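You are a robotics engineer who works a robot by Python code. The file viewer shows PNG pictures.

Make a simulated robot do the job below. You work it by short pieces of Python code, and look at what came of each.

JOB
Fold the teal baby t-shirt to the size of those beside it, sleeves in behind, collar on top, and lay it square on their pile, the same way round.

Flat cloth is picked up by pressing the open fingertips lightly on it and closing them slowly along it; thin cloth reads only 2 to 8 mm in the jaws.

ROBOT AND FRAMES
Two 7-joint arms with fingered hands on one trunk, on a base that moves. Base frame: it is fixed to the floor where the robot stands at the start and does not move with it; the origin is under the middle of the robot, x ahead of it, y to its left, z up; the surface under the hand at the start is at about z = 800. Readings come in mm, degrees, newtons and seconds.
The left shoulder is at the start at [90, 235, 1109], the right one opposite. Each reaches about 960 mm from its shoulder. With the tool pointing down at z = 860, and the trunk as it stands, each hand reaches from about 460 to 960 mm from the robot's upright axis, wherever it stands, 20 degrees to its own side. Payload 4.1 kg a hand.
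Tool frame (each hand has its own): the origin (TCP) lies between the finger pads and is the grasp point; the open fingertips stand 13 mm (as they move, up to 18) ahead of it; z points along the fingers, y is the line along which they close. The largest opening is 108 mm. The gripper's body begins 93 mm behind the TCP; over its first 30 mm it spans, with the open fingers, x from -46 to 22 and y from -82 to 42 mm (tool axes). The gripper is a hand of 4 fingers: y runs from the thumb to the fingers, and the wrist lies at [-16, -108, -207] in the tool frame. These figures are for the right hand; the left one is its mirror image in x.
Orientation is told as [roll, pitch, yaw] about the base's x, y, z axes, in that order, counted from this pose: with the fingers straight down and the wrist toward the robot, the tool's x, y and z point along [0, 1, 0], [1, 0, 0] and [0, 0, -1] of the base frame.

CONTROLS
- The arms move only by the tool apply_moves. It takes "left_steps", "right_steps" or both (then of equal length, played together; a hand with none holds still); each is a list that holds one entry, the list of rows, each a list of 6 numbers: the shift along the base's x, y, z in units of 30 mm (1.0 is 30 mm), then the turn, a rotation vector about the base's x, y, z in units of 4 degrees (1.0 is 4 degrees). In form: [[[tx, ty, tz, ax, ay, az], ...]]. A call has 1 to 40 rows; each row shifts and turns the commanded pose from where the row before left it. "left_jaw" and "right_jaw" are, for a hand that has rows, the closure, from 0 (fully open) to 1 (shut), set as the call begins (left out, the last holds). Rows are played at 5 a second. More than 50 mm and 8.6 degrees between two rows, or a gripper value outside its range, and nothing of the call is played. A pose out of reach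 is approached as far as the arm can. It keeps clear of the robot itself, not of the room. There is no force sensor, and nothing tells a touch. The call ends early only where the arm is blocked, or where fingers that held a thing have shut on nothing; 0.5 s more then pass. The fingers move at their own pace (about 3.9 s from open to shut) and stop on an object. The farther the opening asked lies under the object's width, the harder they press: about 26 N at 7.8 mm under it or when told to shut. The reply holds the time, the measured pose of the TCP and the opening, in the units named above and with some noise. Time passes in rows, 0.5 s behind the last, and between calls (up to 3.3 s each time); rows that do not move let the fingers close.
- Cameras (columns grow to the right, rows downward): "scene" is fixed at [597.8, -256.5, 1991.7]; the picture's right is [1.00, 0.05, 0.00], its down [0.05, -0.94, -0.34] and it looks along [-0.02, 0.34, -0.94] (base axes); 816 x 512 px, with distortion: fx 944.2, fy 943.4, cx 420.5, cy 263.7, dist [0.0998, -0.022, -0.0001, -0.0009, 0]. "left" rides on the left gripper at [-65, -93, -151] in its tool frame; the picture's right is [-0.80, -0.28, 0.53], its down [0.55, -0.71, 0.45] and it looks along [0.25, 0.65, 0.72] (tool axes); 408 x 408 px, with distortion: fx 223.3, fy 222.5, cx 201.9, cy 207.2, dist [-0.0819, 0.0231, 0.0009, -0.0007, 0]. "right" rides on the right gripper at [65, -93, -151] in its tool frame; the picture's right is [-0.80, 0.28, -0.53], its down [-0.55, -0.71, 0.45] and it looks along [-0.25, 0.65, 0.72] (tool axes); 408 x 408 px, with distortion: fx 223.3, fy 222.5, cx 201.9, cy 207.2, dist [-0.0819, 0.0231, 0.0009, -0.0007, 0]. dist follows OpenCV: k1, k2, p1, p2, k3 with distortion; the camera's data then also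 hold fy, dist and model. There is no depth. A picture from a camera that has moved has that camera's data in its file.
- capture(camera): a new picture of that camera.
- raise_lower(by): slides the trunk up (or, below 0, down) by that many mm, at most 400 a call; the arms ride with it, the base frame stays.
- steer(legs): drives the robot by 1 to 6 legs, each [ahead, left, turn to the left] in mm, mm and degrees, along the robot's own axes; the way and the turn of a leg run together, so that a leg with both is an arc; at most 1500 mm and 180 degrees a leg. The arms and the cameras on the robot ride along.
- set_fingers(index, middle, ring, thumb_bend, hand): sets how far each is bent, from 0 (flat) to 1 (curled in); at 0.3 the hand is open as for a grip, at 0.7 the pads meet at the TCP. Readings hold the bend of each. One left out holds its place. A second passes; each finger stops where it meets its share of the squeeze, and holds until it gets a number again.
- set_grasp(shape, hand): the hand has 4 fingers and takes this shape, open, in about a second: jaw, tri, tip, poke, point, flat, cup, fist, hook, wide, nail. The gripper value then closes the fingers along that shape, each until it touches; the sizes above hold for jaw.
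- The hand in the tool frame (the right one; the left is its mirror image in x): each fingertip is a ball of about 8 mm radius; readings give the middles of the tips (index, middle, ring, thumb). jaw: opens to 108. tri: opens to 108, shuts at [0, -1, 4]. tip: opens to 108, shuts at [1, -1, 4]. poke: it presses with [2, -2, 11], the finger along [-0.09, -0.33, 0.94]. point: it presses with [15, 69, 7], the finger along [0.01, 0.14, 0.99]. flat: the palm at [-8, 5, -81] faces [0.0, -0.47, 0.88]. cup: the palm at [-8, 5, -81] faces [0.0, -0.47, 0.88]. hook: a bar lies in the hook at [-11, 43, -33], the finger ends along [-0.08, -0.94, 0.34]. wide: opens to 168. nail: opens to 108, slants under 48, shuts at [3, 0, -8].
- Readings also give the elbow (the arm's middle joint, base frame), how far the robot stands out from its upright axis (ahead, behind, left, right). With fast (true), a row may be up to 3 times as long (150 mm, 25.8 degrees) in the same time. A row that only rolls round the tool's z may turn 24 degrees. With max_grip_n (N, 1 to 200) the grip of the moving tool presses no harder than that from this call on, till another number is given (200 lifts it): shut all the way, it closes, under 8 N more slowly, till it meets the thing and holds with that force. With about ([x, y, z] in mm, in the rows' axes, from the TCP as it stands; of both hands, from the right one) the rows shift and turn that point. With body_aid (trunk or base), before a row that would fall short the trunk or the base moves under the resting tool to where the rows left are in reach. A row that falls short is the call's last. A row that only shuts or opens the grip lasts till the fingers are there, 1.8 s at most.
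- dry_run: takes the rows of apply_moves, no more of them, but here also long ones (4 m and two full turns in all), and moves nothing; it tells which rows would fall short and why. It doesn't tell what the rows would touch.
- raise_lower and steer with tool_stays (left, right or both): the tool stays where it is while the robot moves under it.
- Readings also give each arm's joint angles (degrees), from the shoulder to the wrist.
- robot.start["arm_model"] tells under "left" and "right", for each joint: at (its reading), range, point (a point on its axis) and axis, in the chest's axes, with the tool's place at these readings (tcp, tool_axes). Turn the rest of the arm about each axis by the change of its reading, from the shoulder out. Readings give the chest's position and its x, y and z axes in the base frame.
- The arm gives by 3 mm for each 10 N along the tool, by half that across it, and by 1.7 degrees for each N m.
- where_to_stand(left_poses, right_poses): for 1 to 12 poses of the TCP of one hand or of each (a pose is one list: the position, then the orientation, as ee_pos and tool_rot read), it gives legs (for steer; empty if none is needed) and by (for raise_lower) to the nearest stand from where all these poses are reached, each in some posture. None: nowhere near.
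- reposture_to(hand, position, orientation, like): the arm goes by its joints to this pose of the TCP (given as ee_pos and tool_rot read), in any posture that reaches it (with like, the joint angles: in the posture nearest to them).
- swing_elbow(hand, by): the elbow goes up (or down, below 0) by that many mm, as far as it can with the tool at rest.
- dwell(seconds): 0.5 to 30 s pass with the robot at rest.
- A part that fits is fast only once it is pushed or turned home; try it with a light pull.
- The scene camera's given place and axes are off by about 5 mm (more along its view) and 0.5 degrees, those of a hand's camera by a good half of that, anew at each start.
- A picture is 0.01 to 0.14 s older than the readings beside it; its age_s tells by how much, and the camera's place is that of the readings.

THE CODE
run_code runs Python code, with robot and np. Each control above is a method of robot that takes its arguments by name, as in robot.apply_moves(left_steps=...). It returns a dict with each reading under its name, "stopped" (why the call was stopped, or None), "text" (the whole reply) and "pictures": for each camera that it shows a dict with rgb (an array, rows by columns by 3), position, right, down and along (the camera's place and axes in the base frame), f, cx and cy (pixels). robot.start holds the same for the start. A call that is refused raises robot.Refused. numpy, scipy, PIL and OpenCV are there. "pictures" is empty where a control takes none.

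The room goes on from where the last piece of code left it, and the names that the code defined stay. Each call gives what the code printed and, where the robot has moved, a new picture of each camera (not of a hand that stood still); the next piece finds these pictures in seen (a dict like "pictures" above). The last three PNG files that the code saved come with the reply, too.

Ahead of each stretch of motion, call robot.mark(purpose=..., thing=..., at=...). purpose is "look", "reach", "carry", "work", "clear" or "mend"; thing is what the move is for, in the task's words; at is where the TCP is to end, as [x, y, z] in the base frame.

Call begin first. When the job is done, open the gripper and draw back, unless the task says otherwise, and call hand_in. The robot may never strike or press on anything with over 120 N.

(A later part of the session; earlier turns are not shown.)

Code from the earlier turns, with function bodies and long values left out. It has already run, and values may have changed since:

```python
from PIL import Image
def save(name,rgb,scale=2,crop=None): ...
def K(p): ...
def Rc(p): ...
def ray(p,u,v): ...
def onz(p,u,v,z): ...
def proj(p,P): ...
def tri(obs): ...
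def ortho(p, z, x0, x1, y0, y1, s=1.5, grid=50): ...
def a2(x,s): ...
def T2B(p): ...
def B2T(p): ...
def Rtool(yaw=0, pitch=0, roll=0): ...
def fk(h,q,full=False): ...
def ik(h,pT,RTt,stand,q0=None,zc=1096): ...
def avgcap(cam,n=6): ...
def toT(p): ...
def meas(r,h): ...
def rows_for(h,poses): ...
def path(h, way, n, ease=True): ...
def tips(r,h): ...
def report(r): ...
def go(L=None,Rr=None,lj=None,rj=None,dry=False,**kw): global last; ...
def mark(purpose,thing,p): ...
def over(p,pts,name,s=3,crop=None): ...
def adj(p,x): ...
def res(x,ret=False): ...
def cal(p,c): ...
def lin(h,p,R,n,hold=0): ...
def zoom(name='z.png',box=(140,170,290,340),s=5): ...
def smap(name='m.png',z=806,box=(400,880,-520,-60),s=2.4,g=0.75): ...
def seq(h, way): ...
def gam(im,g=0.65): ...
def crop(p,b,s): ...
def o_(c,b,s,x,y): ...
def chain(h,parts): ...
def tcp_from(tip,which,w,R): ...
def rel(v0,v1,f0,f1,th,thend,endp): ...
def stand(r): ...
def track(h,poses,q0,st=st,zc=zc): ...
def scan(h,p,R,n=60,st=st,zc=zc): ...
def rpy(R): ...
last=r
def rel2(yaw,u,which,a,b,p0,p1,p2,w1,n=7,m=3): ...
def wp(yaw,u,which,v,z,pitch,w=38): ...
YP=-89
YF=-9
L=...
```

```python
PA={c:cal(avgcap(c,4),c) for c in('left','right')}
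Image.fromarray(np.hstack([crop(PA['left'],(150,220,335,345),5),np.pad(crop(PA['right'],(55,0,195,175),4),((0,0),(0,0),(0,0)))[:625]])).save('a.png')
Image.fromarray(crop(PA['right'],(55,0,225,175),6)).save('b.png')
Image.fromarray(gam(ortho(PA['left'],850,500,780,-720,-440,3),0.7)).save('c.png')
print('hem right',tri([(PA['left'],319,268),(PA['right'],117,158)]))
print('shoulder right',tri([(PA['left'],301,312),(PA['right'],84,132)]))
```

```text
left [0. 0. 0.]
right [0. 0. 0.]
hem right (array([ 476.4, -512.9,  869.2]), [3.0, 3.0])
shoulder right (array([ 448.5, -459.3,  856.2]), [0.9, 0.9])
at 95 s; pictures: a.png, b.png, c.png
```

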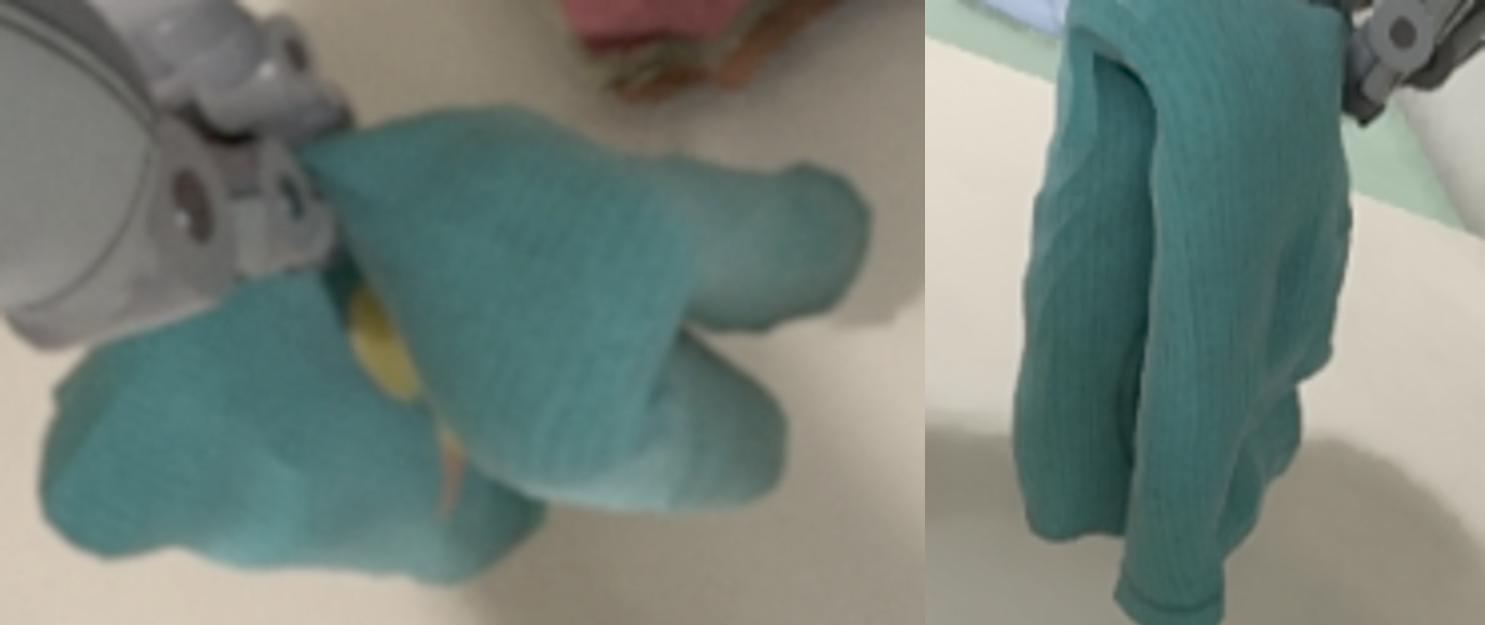

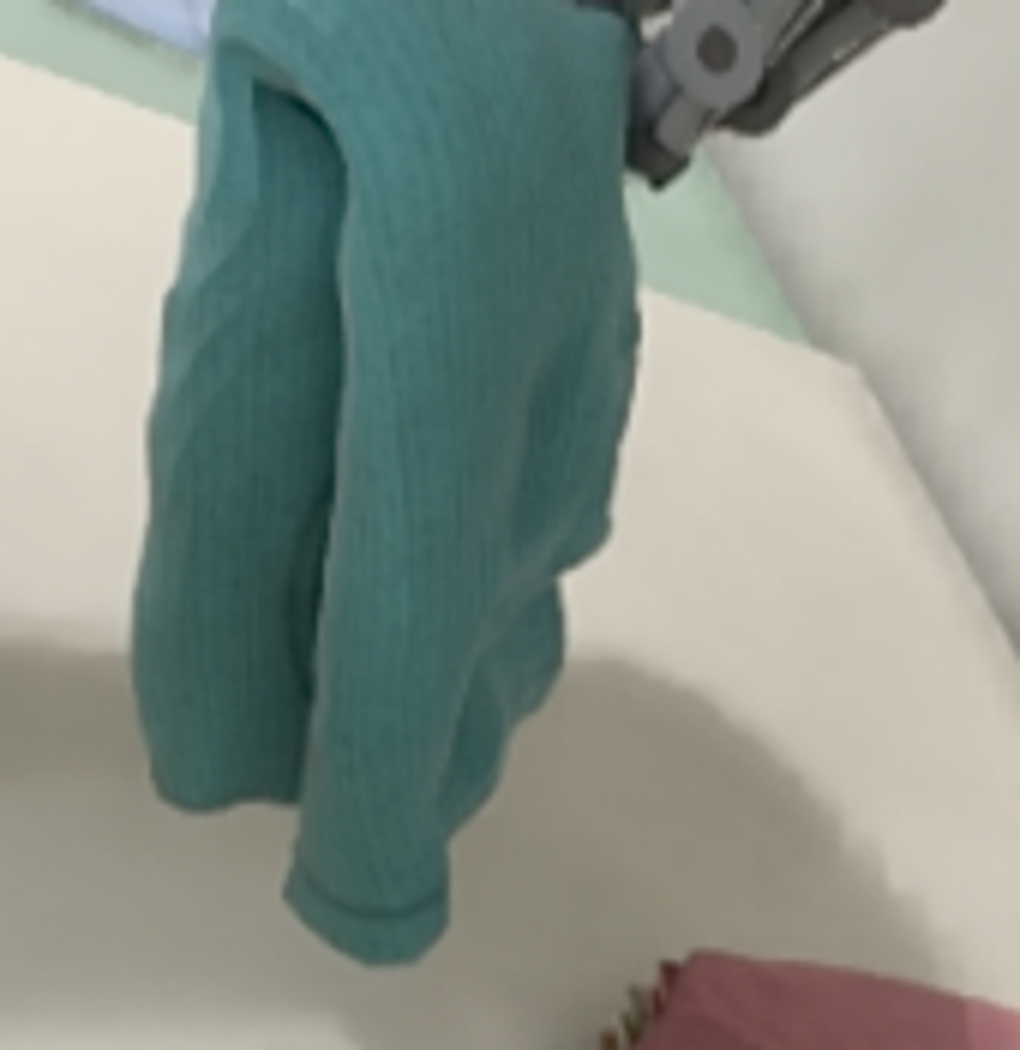

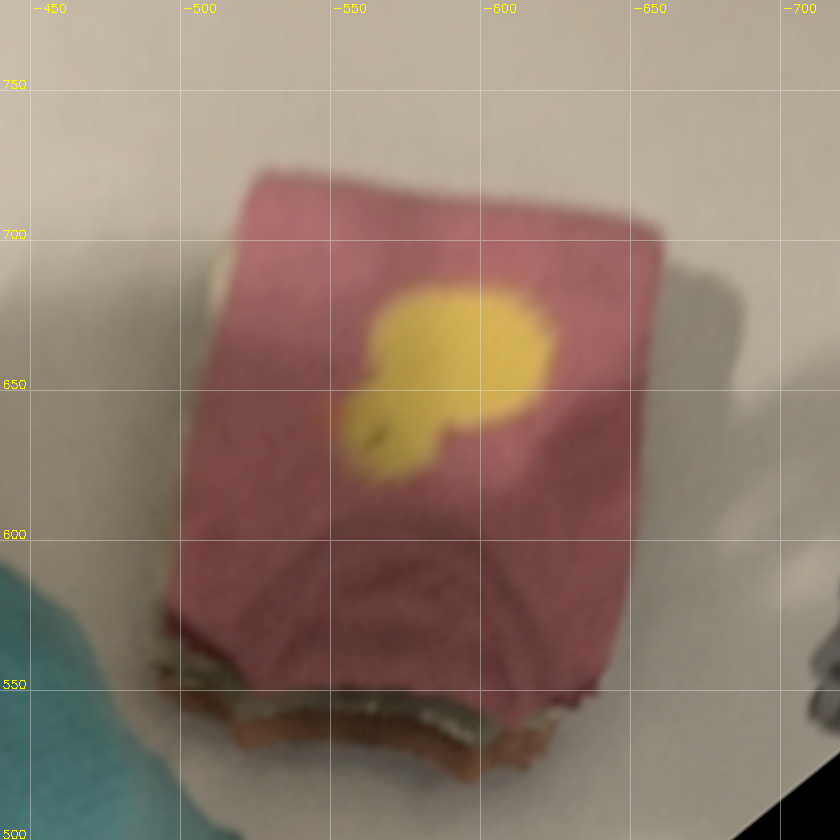

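```python
mark('carry','folded teal t-shirt',(513,-560,1025))
r=robot.steer(legs=[[15,-120,0]]); last=r
CMD={h:meas(r,h) for h in('left','right')}
report(r); st,zc=stand(r); print(st,zc)
zoom(box=(0,0,408,408),s=2)
```

```text
t 97.3 stopped None
left pos [ 513.1 -557.9 1025.9] err [0. 0. 0.] roterr [0. 0. 0.] w 0.0 bend [0.68, 0.69, 0.72, 0.7] q [95.8, 34.4, -66.7, 130.2, 67.1, -99.7, 104.0]
   tips tool [[-9.7, 3.9, 5.8], [5.5, 7.2, 5.8], [27.2, 0.4, -0.4], [-0.7, -8.7, 4.6]] 
   tips table [[515.4, -568.1, 1020.1], [521.1, -553.6, 1020.1], [517.9, -531.1, 1026.2], [504.4, -557.2, 1021.3]]
right pos [ 499.3 -794.5  960. ] err [0. 0. 0.] roterr [0. 0. 0.] w 38.6 bend [0.56, 0.56, 0.56, 0.55] q [73.3, 102.9, -69.7, 139.9, 95.0, -42.8, 11.8]
   tips tool [[9.3, 26.7, 4.5], [-9.3, 27.1, 3.9], [-28.5, 26.6, 0.9], [-1.9, -27.2, 3.4]] 
   tips table [[511.6, -769.0, 955.5], [525.0, -781.9, 956.0], [538.2, -795.8, 958.9], [481.4, -815.1, 956.6]]
[   8.98737192 -486.20921129] 1094.3
at 98 s; pictures: scene, right, left, z.png
```

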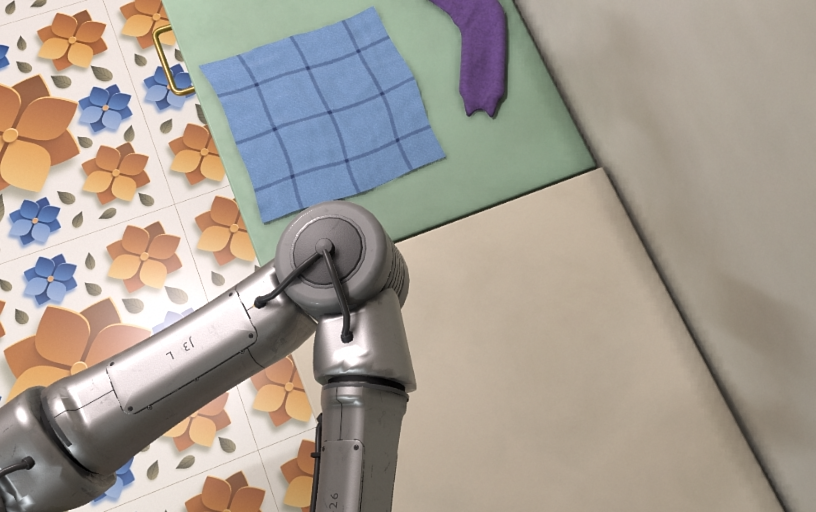

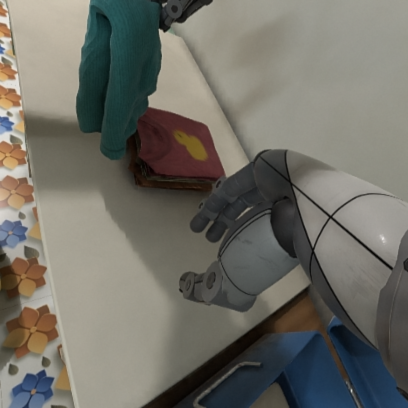

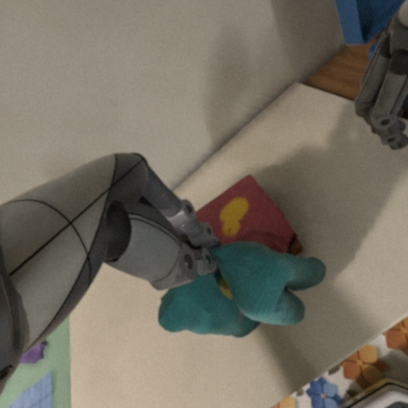

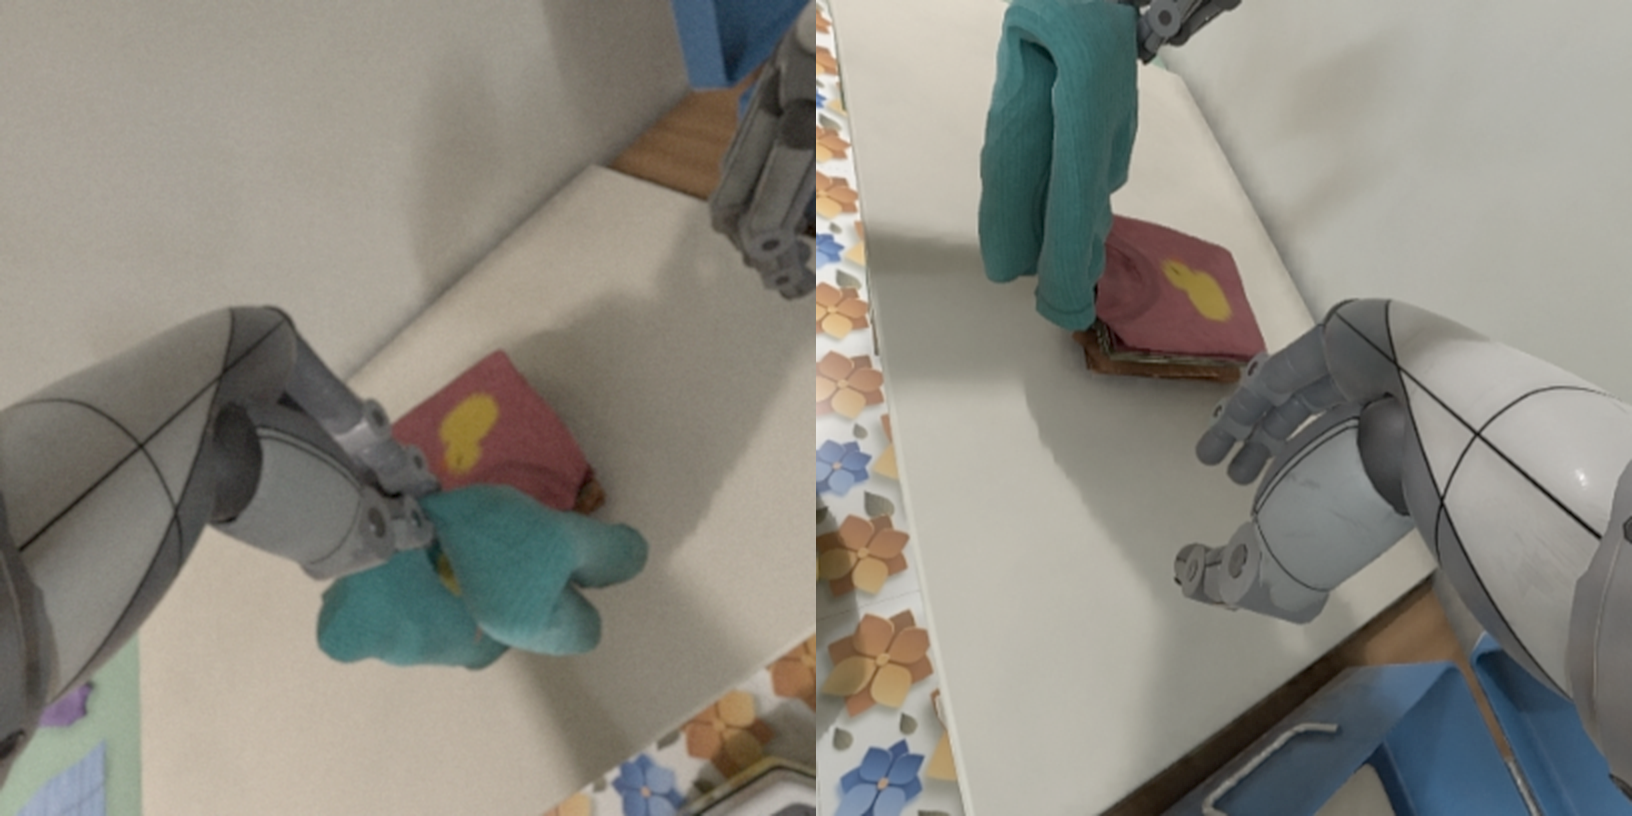

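```python
YF=-8.5
def ax(u,z,pt,dv=0): return ((u,-577-0.149*(u-630)+dv,z),Rtool(YF,pt))
mark('carry','folded teal t-shirt',ax(700,874,-35)[0])
L1=path('left',[ax(552,1014,-3),ax(590,988,-9),ax(628,958,-16)],13)
keep=CMD['left']; CMD['left']=L1[-1]
L2=path('left',[ax(668,915,-27),ax(696,878,-35)],12); CMD['left']=keep
go(L1+L2,None,dry=True)
```

```text
every row is in reach
left fingertips at the last pose, as now bent (base frame): [[881.0, -251.0, 871.0], [879.0, -235.0, 869.0], [870.0, -215.0, 878.0], [869.0, -245.0, 880.0]]
at 98 s; pictures: scene
```

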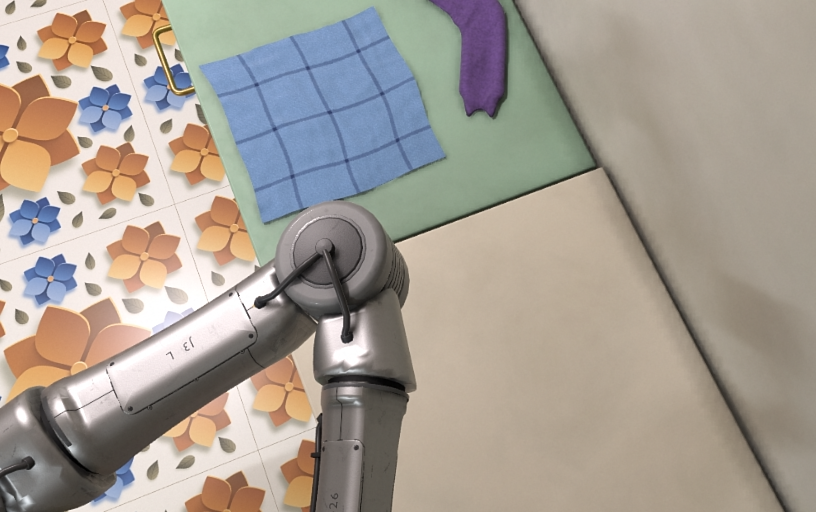

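```python
r=go(L1,None)
def both(bl=(130,150,408,408),br=(50,0,260,210)):
    p={c:cal(avgcap(c,3),c) for c in('left','right')}
    Image.fromarray(crop(p['left'],bl,4)).save('a.png'); Image.fromarray(crop(p['right'],br,5)).save('b.png'); return p
PB=both()
```

```text
t 102.6 stopped None
left pos [ 628.2 -576.8  957.3] err [ 0.2 -0.1 -0.7] roterr [-0.2 -0.2 -0.1] w 0.0 bend [0.68, 0.69, 0.72, 0.7] q [90.7, 27.3, -68.9, 98.9, 73.1, -89.9, 80.5]
   tips tool [[-9.7, 3.9, 5.8], [5.5, 7.2, 5.8], [27.2, 0.4, -0.4], [-0.7, -8.7, 4.6]] 
   tips table [[628.9, -586.7, 950.7], [634.3, -572.2, 949.7], [632.8, -550.0, 957.5], [618.6, -576.0, 955.2]]
right pos [ 499.4 -795.   959.7] err [ 0.1 -0.5 -0.3] roterr [0. 0. 0.] w 38.6 bend [0.56, 0.56, 0.56, 0.55] q [73.3, 103.0, -69.7, 140.0, 95.0, -42.8, 11.8]
   tips tool [[9.3, 26.7, 4.5], [-9.3, 27.1, 3.9], [-28.5, 26.6, 0.9], [-1.9, -27.2, 3.4]] 
   tips table [[511.7, -769.5, 955.2], [525.1, -782.4, 955.7], [538.4, -796.3, 958.6], [481.5, -815.6, 956.3]]
left [0.05 0.   0.05]
right [0. 0. 0.]
at 104 s; pictures: scene, left, a.png, b.png
```

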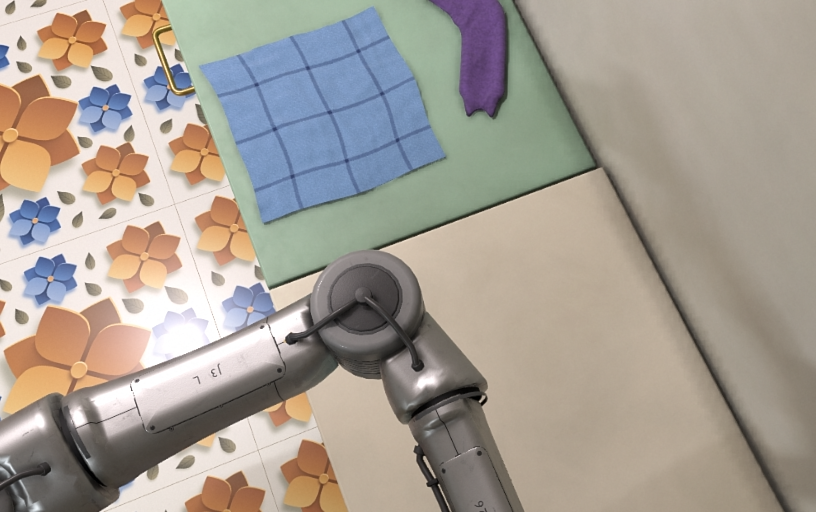

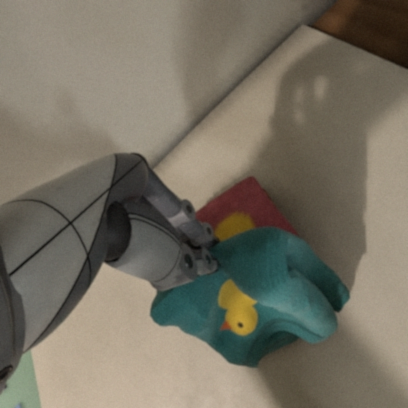

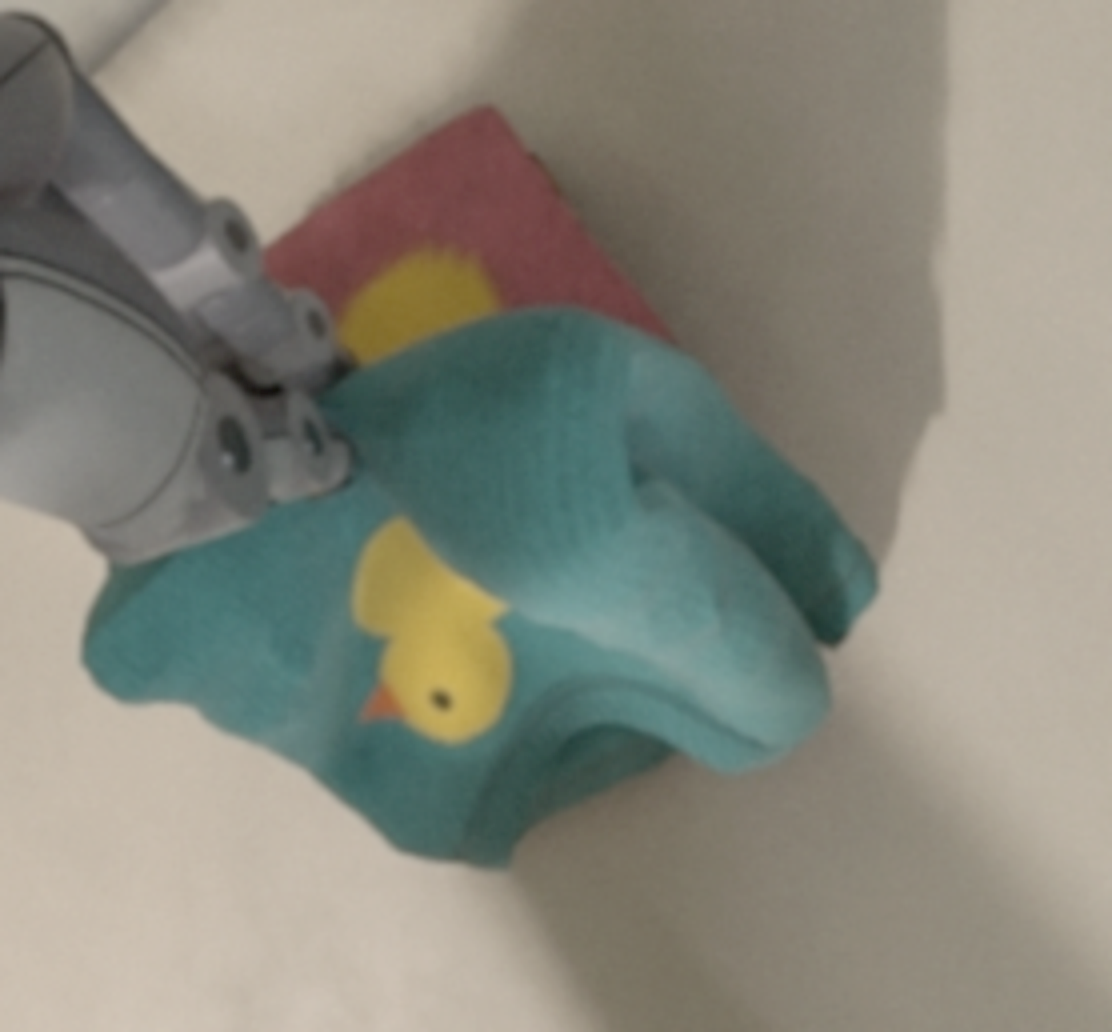

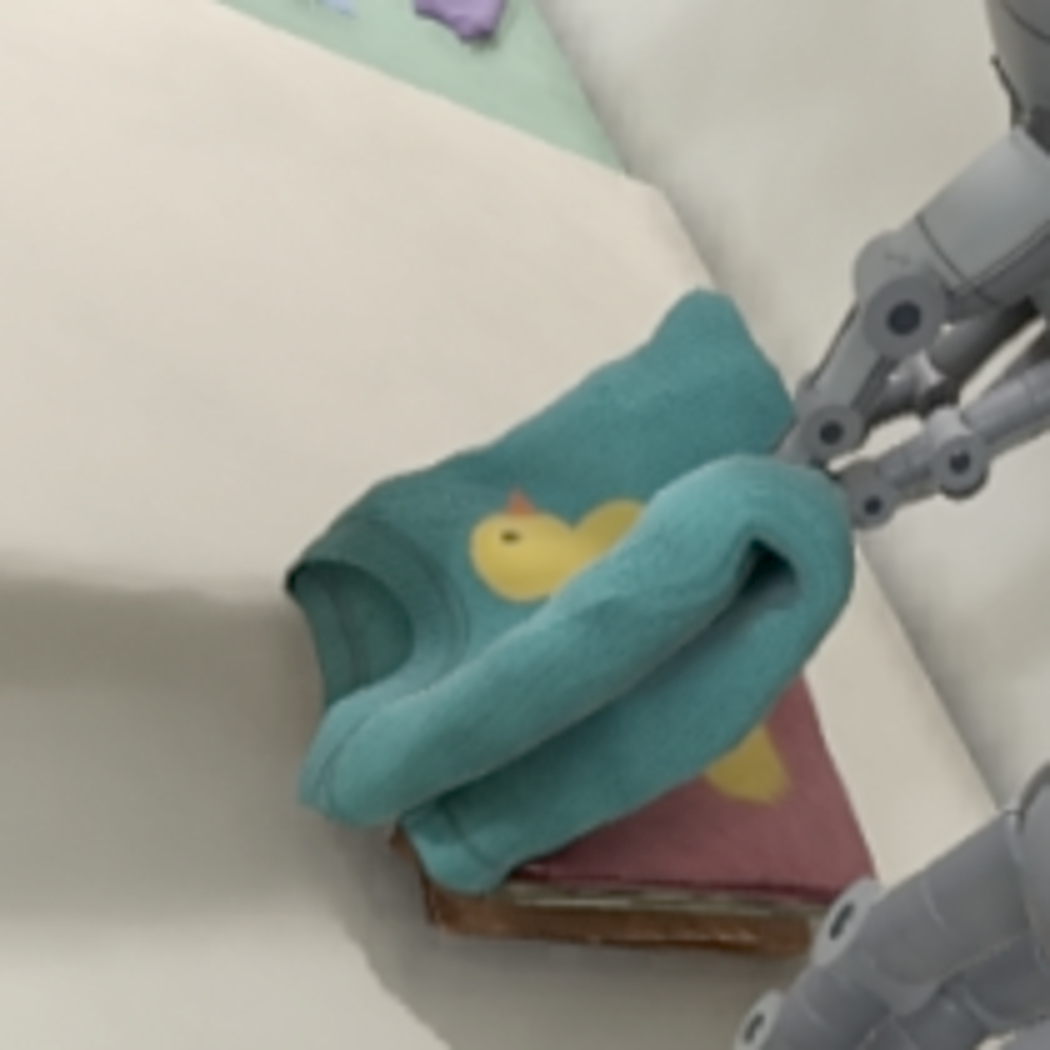

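```python
r=go(L2,None)
PC=both(bl=(130,150,408,408),br=(70,40,270,220))
Image.fromarray(gam(np.hstack([ortho(PC['left'],868,490,770,-720,-440,2.7),ortho(PC['right'],868,490,770,-720,-440,2.7)]),0.7)).save('c.png')
```

```text
t 110.3 stopped None
left pos [ 695.7 -587.4  877.7] err [-0.3 -0.5 -0.3] roterr [ 0.1  0.1 -0.2] w 0.0 bend [0.68, 0.69, 0.72, 0.7] q [90.1, 10.2, -70.2, 54.3, 85.1, -89.7, 52.5]
   tips tool [[-9.7, 3.9, 5.8], [5.5, 7.2, 5.8], [27.2, 0.4, -0.4], [-0.7, -8.7, 4.6]] 
   tips table [[694.1, -596.9, 870.7], [699.0, -582.3, 868.8], [700.3, -560.6, 877.8], [685.9, -586.6, 878.9]]
right pos [ 499.3 -794.9  959.8] err [ 0.  -0.4 -0.2] roterr [ 0.1 -0.1  0. ] w 38.6 bend [0.56, 0.56, 0.56, 0.55] q [73.0, 102.9, -70.0, 140.1, 94.4, -42.5, 12.1]
   tips tool [[9.3, 26.7, 4.5], [-9.3, 27.1, 3.9], [-28.5, 26.6, 0.9], [-1.9, -27.2, 3.4]] 
   tips table [[511.6, -769.5, 955.3], [525.0, -782.3, 955.9], [538.3, -796.3, 958.8], [481.4, -815.5, 956.4]]
left [0. 0. 0.]
right [0. 0. 0.]
at 110 s; pictures: scene, left, a.png, b.png, c.png
```

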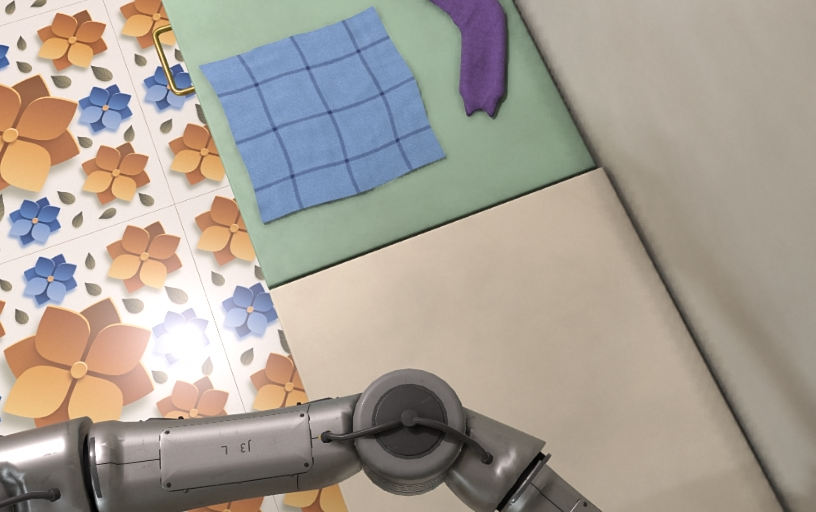

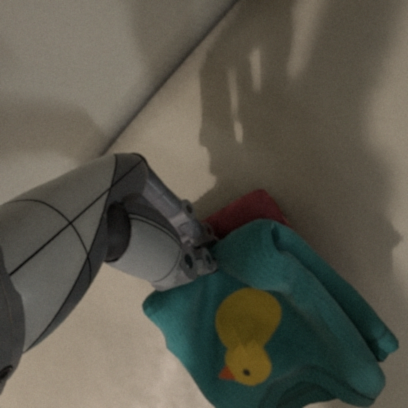

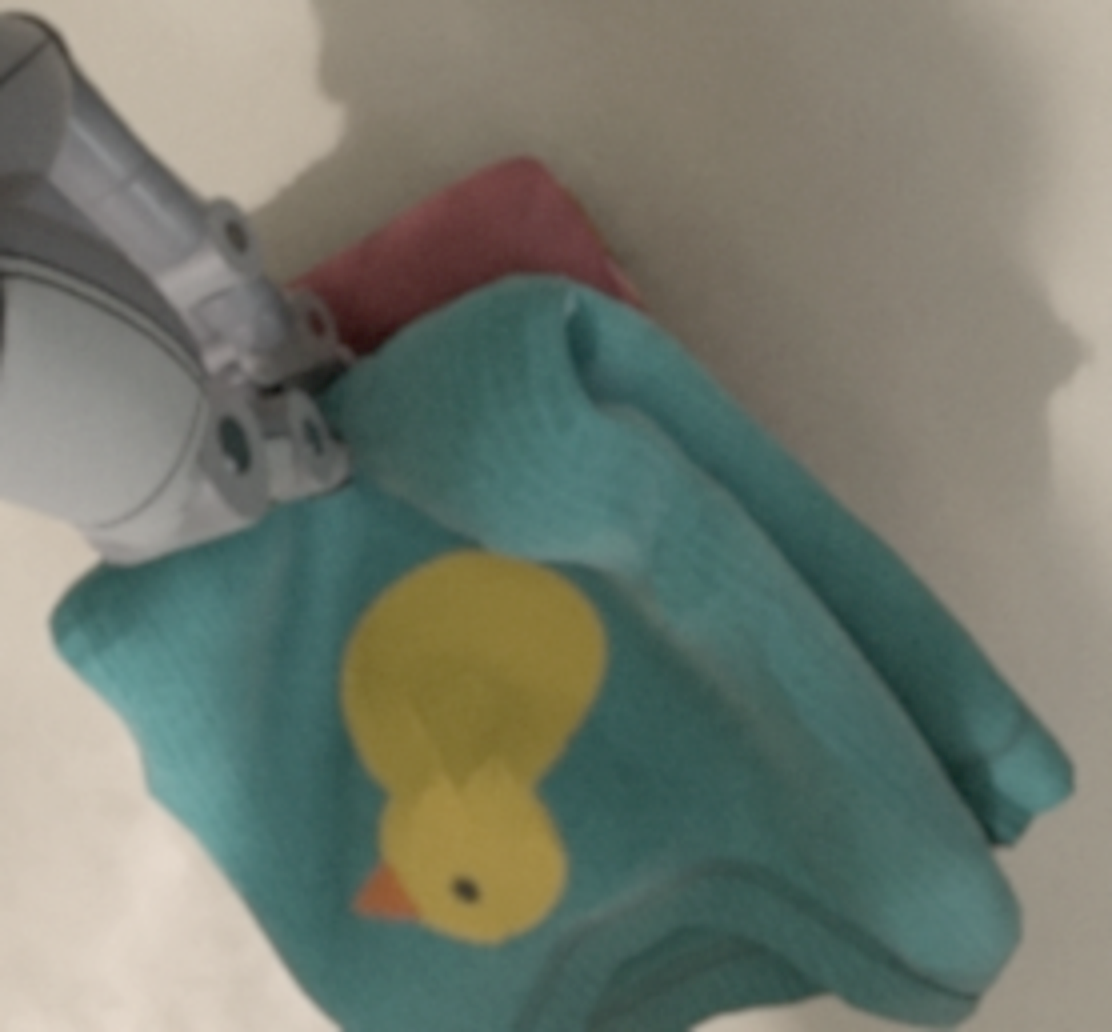

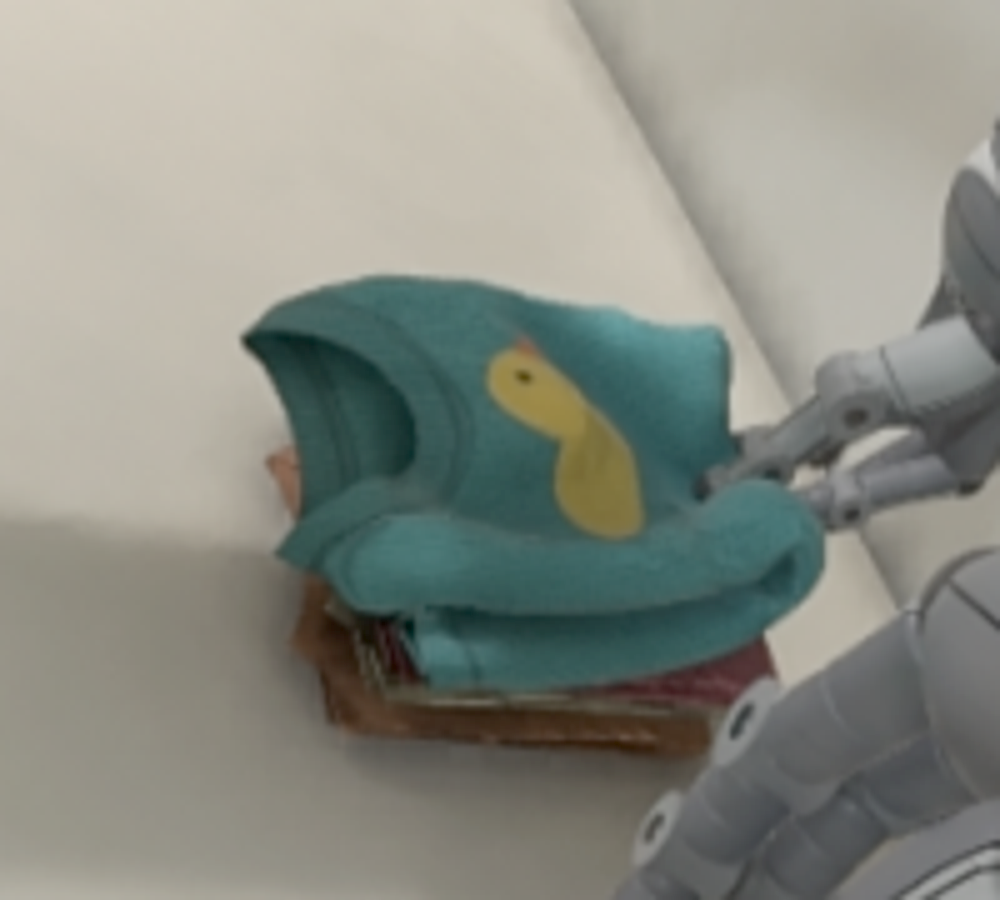

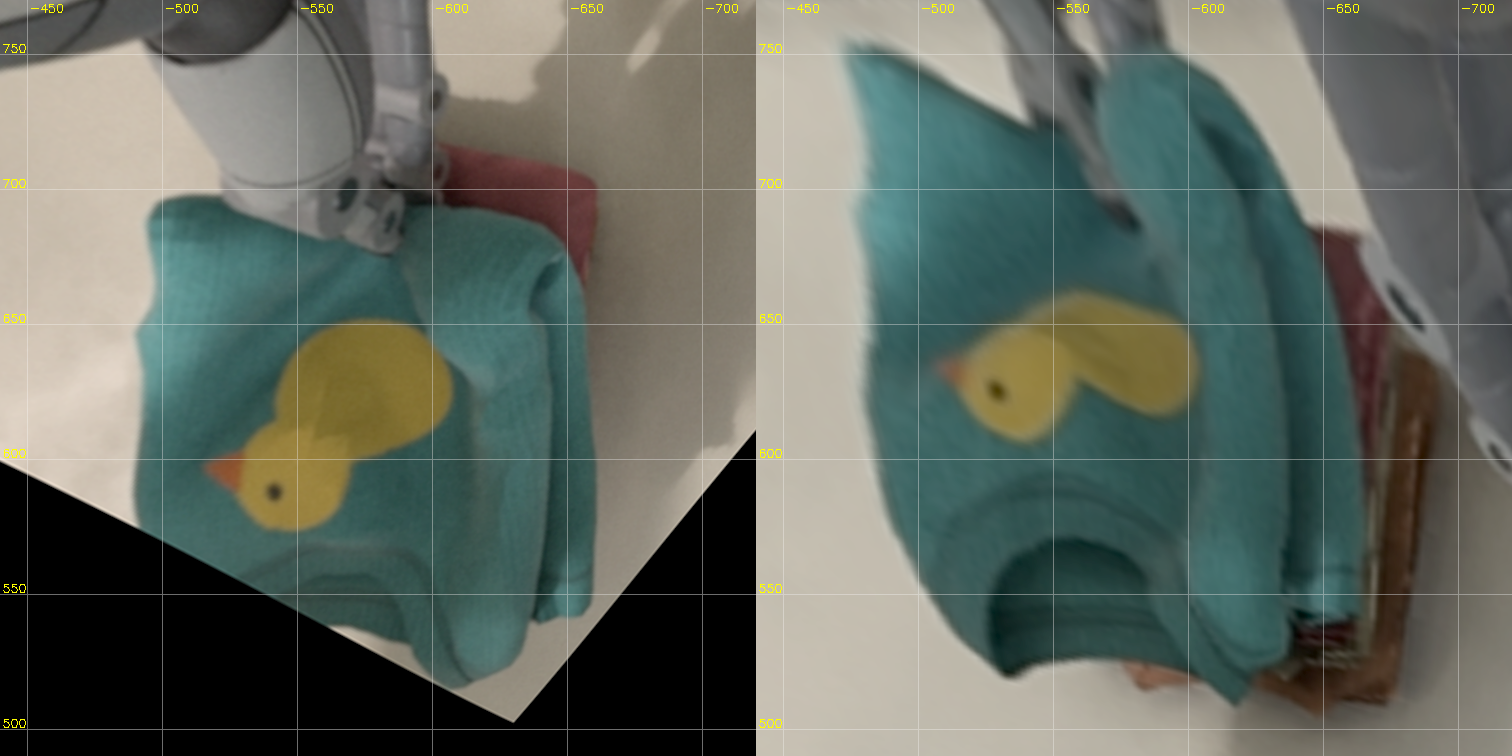

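```python
def t2(P,l,r_,bl=(130,150),br=(70,40),sl=4,sr=5):
    return tri([(P['left'],bl[0]+a2(l[0],sl),bl[1]+a2(l[1],sl)),(P['right'],br[0]+a2(r_[0],sr),br[1]+a2(r_[1],sr))])
for n,l,r_ in [('eye',(466,888),(524,376)),('beak',(355,908),(523,335)),('hem corner R',(1060,800),(425,680)),('hem stitch R',(1020,735),(473,660)),('crease hole R',(572,300),(795,555)),('neck R',(965,1022),(278,552)),('crease L',(60,610),(718,328)),('shoulder R',(1015,930),(362,608))]:
    print(n,t2(PC,l,r_))
print('pile far right now',onz(PC['left'],130+a2(530,4),150+a2(158,4),850).round(1))
```

```text
eye (array([ 602. , -557. ,  892.3]), [0.2, 0.2])
beak (array([ 610.2, -534.8,  891.8]), [0.9, 0.9])
hem corner R (array([ 542.4, -655.4,  865.7]), [3.5, 3.5])
hem stitch R (array([ 557.9, -655.4,  870.4]), [0.4, 0.4])
crease hole R (array([ 676.1, -643.6,  905.7]), [6.0, 6.0])
neck R (array([ 512. , -610.1,  863.2]), [2.2, 2.2])
crease L (array([ 694.4, -530.4,  905.4]), [2.5, 2.5])
shoulder R (array([ 528.8, -632.4,  868.9]), [3.5, 3.5])
pile far right now [ 703.  -660.2  850. ]
at 110 s; pictures: none, as the robot has not moved
```

```python
mark('carry','folded teal t-shirt',(716,-587,874))
L=path('left',[((717,-587,874),Rtool(-14,-40))],7)
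go(L,None,dry=True)
r=go(L,None)
PD=both(bl=(130,150,408,408),br=(70,40,270,220))
Image.fromarray(gam(np.hstack([ortho(PD['left'],875,490,770,-720,-440,2.7),ortho(PD['right'],875,490,770,-720,-440,2.7)]),0.7)).save('c.png')
```

```text
left hand would fall short: row 6 (row 6: the arm is stretched; short by 3.0 mm and 1.0 degrees; no clear posture reaches the last pose from here; it does with the base 100.0 mm ahead and 0.0 to the left; it does with the tool turned by [20.0, -18.0, -14.0] degrees about the base axes; with body_aid the robot looks for a place from which the rows are in reach)
left fingertips at the last pose, as now bent (base frame): [[899.0, -243.0, 867.0], [897.0, -227.0, 865.0], [892.0, -206.0, 874.0], [888.0, -235.0, 876.0]]
t 112.4 stopped None
left pos [ 712.3 -588.3  875. ] err [-4.7 -1.3  1. ] roterr [ 0.1 -1.5  1.6] w 0.0 bend [0.68, 0.69, 0.72, 0.7] q [95.6, -4.0, -69.7, 20.9, 87.9, -91.0, 30.5]
   tips tool [[-9.7, 3.9, 5.8], [5.5, 7.2, 5.8], [27.2, 0.4, -0.4], [-0.7, -8.7, 4.6]] 
   tips table [[709.7, -597.6, 868.0], [715.5, -583.3, 866.0], [718.7, -561.9, 875.2], [702.7, -587.0, 876.8]]
right pos [ 499.3 -795.2  959.7] err [ 0.  -0.7 -0.3] roterr [ 0.1 -0.1  0. ] w 38.6 bend [0.56, 0.56, 0.56, 0.55] q [73.4, 103.0, -69.7, 140.1, 95.0, -42.9, 12.0]
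   tips tool [[9.3, 26.7, 4.5], [-9.3, 27.1, 3.9], [-28.5, 26.6, 0.9], [-1.9, -27.2, 3.4]] 
   tips table [[511.6, -769.7, 955.2], [525.0, -782.6, 955.8], [538.3, -796.5, 958.7], [481.4, -815.7, 956.3]]
left [0.   0.05 0.  ]
right [0. 0. 0.]
at 113 s; pictures: scene, left, a.png, b.png, c.png
```

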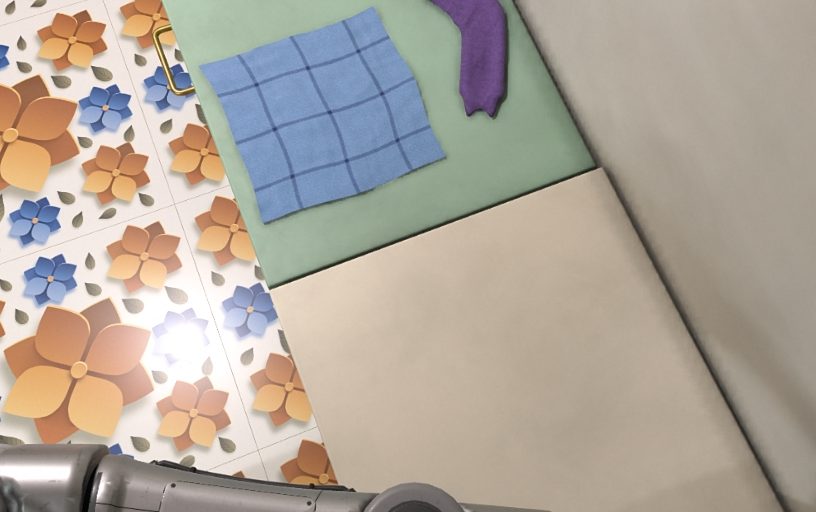

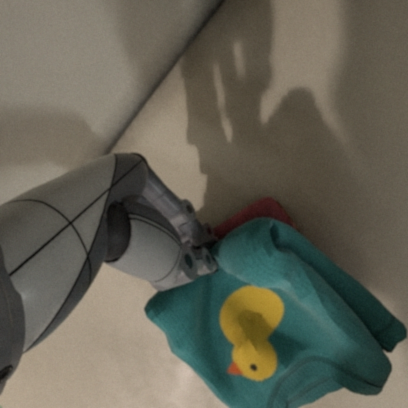

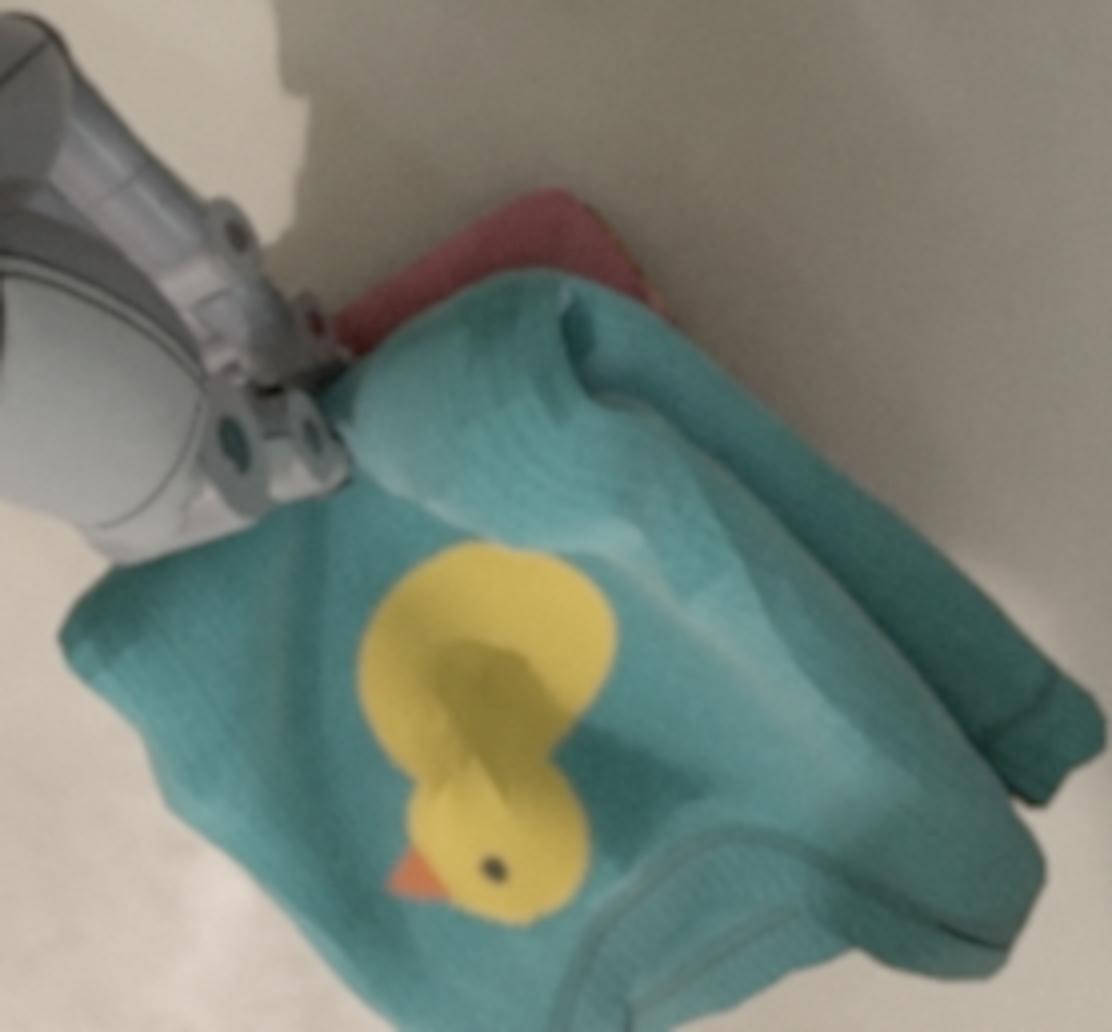

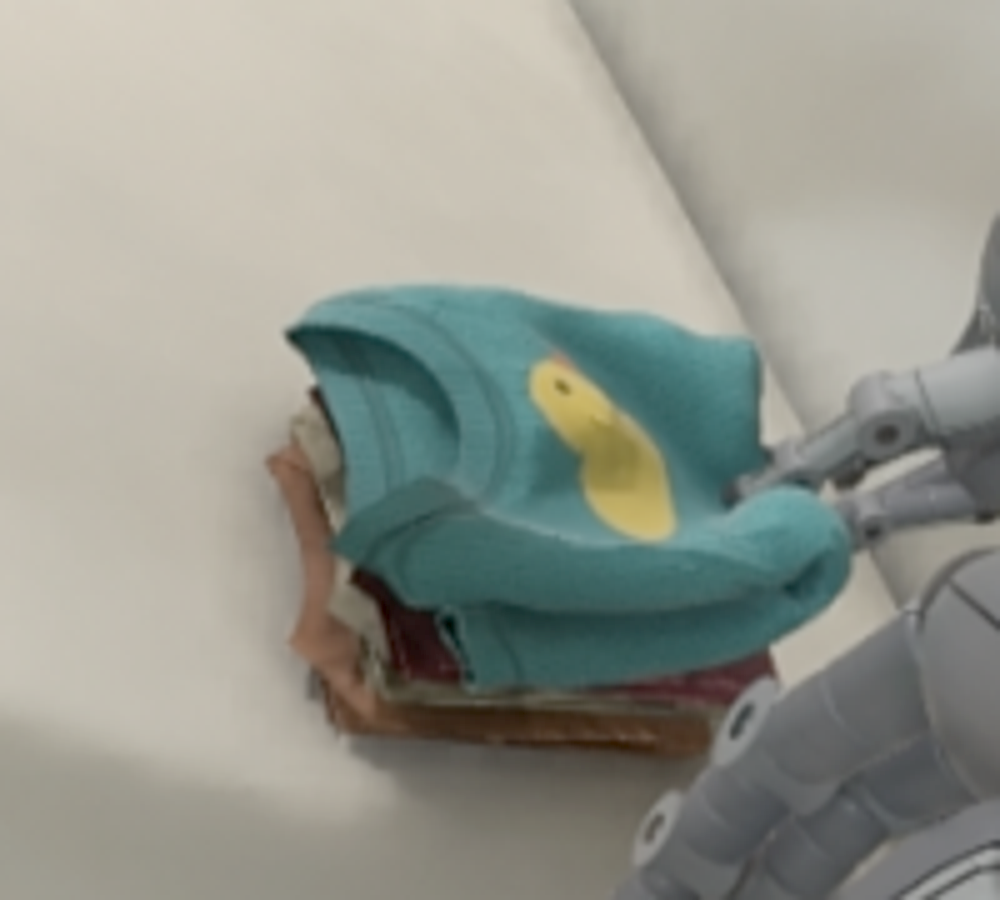

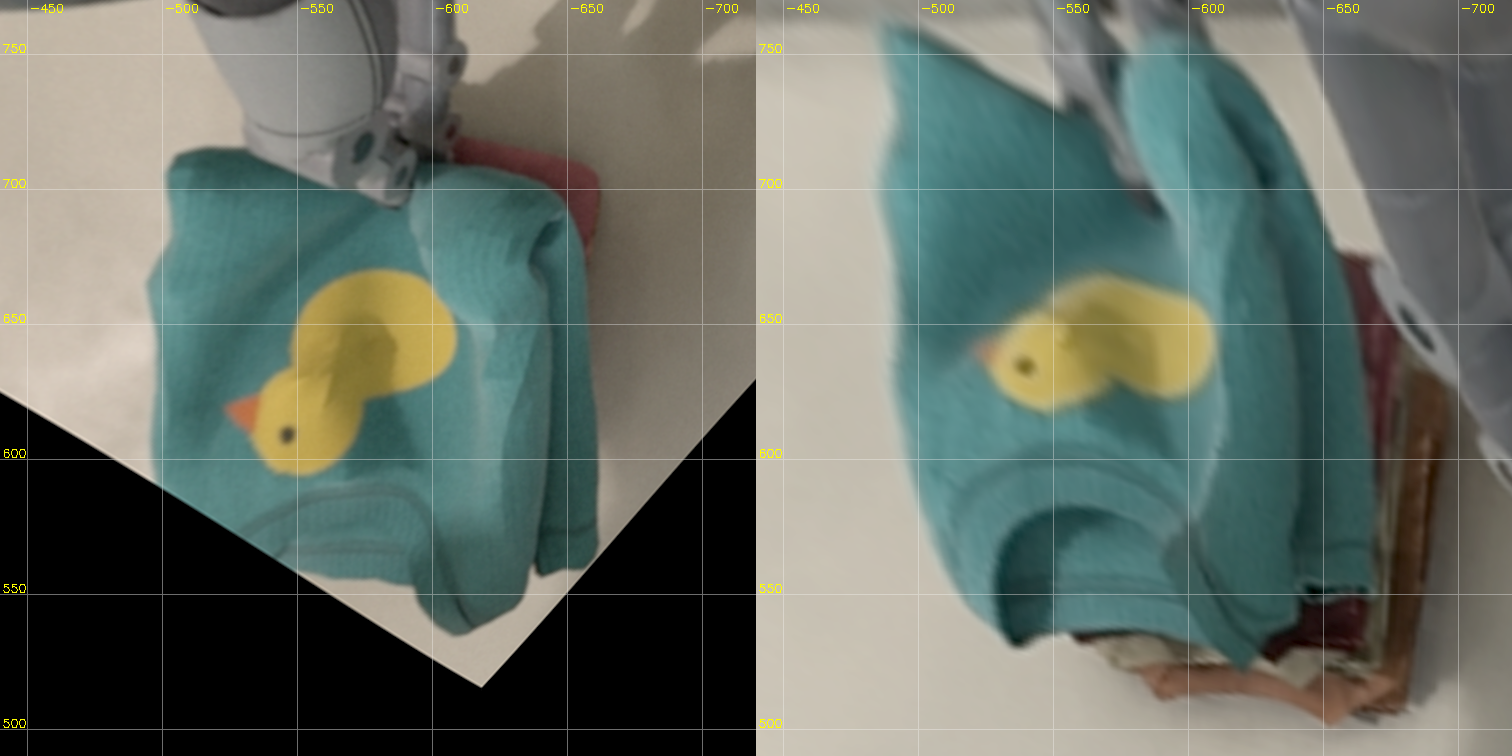

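```python
CMD['left']=meas(last,'left')
mark('clear','folded teal t-shirt',(705,-586,950))
L=[]
for i in range(1,8):
    s=i/7; R=Rtool(-12,-38.5+24*s); w=-3+43*s
    L.append((tcp_from((703-2*s,-587,877+13*s),'t',w,R),R))
keep=CMD['left']; CMD['left']=L[-1]
L+=path('left',[((724,-590,915),Rtool(-11,-12)),((700,-586,950),Rtool(-9,-15))],8); CMD['left']=keep
print(np.array([p for p,R in L]).round().tolist())
go(L,None,dry=True)
```

```text
[[712.0, -589.0, 876.0], [714.0, -589.0, 877.0], [717.0, -590.0, 878.0], [719.0, -591.0, 879.0], [722.0, -591.0, 881.0], [725.0, -592.0, 883.0], [728.0, -593.0, 886.0], [728.0, -592.0, 891.0], [727.0, -591.0, 900.0], [725.0, -590.0, 910.0], [722.0, -589.0, 921.0], [717.0, -588.0, 931.0], [710.0, -587.0, 940.0], [704.0, -586.0, 946.0], [700.0, -586.0, 950.0]]
every row is in reach
left fingertips at the last pose, as now bent (base frame): [[883.0, -247.0, 944.0], [881.0, -231.0, 942.0], [871.0, -212.0, 949.0], [869.0, -242.0, 948.0]]
at 113 s; pictures: scene
```

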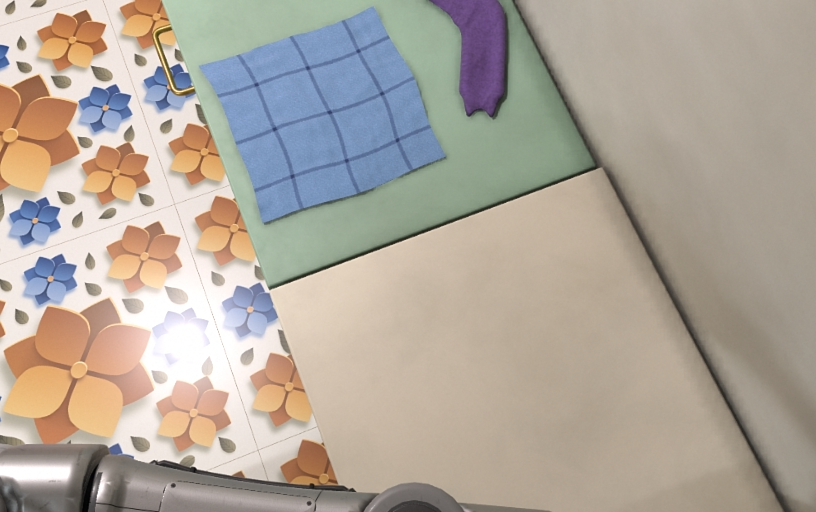

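```python
r=go(L,None,lj=0.63)
PE=both(bl=(130,150,408,408),br=(70,40,270,220))
Image.fromarray(gam(np.hstack([ortho(PE['left'],875,490,770,-720,-440,2.7),ortho(PE['right'],875,490,770,-720,-440,2.7)]),0.7)).save('c.png')
```

```text
t 116.3 stopped None
left pos [ 697.4 -584.6  950. ] err [-2.6  1.4  0. ] roterr [-0.4 -0.1 -0.3] w 40.2 bend [0.55, 0.55, 0.56, 0.55] q [90.4, 22.2, -68.5, 82.7, 70.5, -86.1, 68.9]
   tips tool [[-9.1, 27.4, 4.1], [8.3, 27.9, 4.3], [27.3, 28.0, -0.3], [2.0, -28.4, 2.4]] 
   tips table [[721.0, -597.8, 939.1], [724.3, -580.7, 938.7], [728.6, -562.1, 943.0], [670.0, -578.1, 954.9]]
right pos [ 499.4 -795.1  959.7] err [ 0.1 -0.6 -0.3] roterr [ 0.1 -0.1  0. ] w 38.6 bend [0.56, 0.56, 0.56, 0.55] q [73.3, 103.0, -69.7, 140.0, 95.1, -42.8, 11.8]
   tips tool [[9.3, 26.7, 4.5], [-9.3, 27.1, 3.9], [-28.5, 26.6, 0.9], [-1.9, -27.2, 3.4]] 
   tips table [[511.6, -769.6, 955.2], [525.1, -782.5, 955.8], [538.3, -796.4, 958.7], [481.5, -815.6, 956.3]]
left [0. 0. 0.]
right [0. 0. 0.]
at 116 s; pictures: scene, left, a.png, b.png, c.png
```

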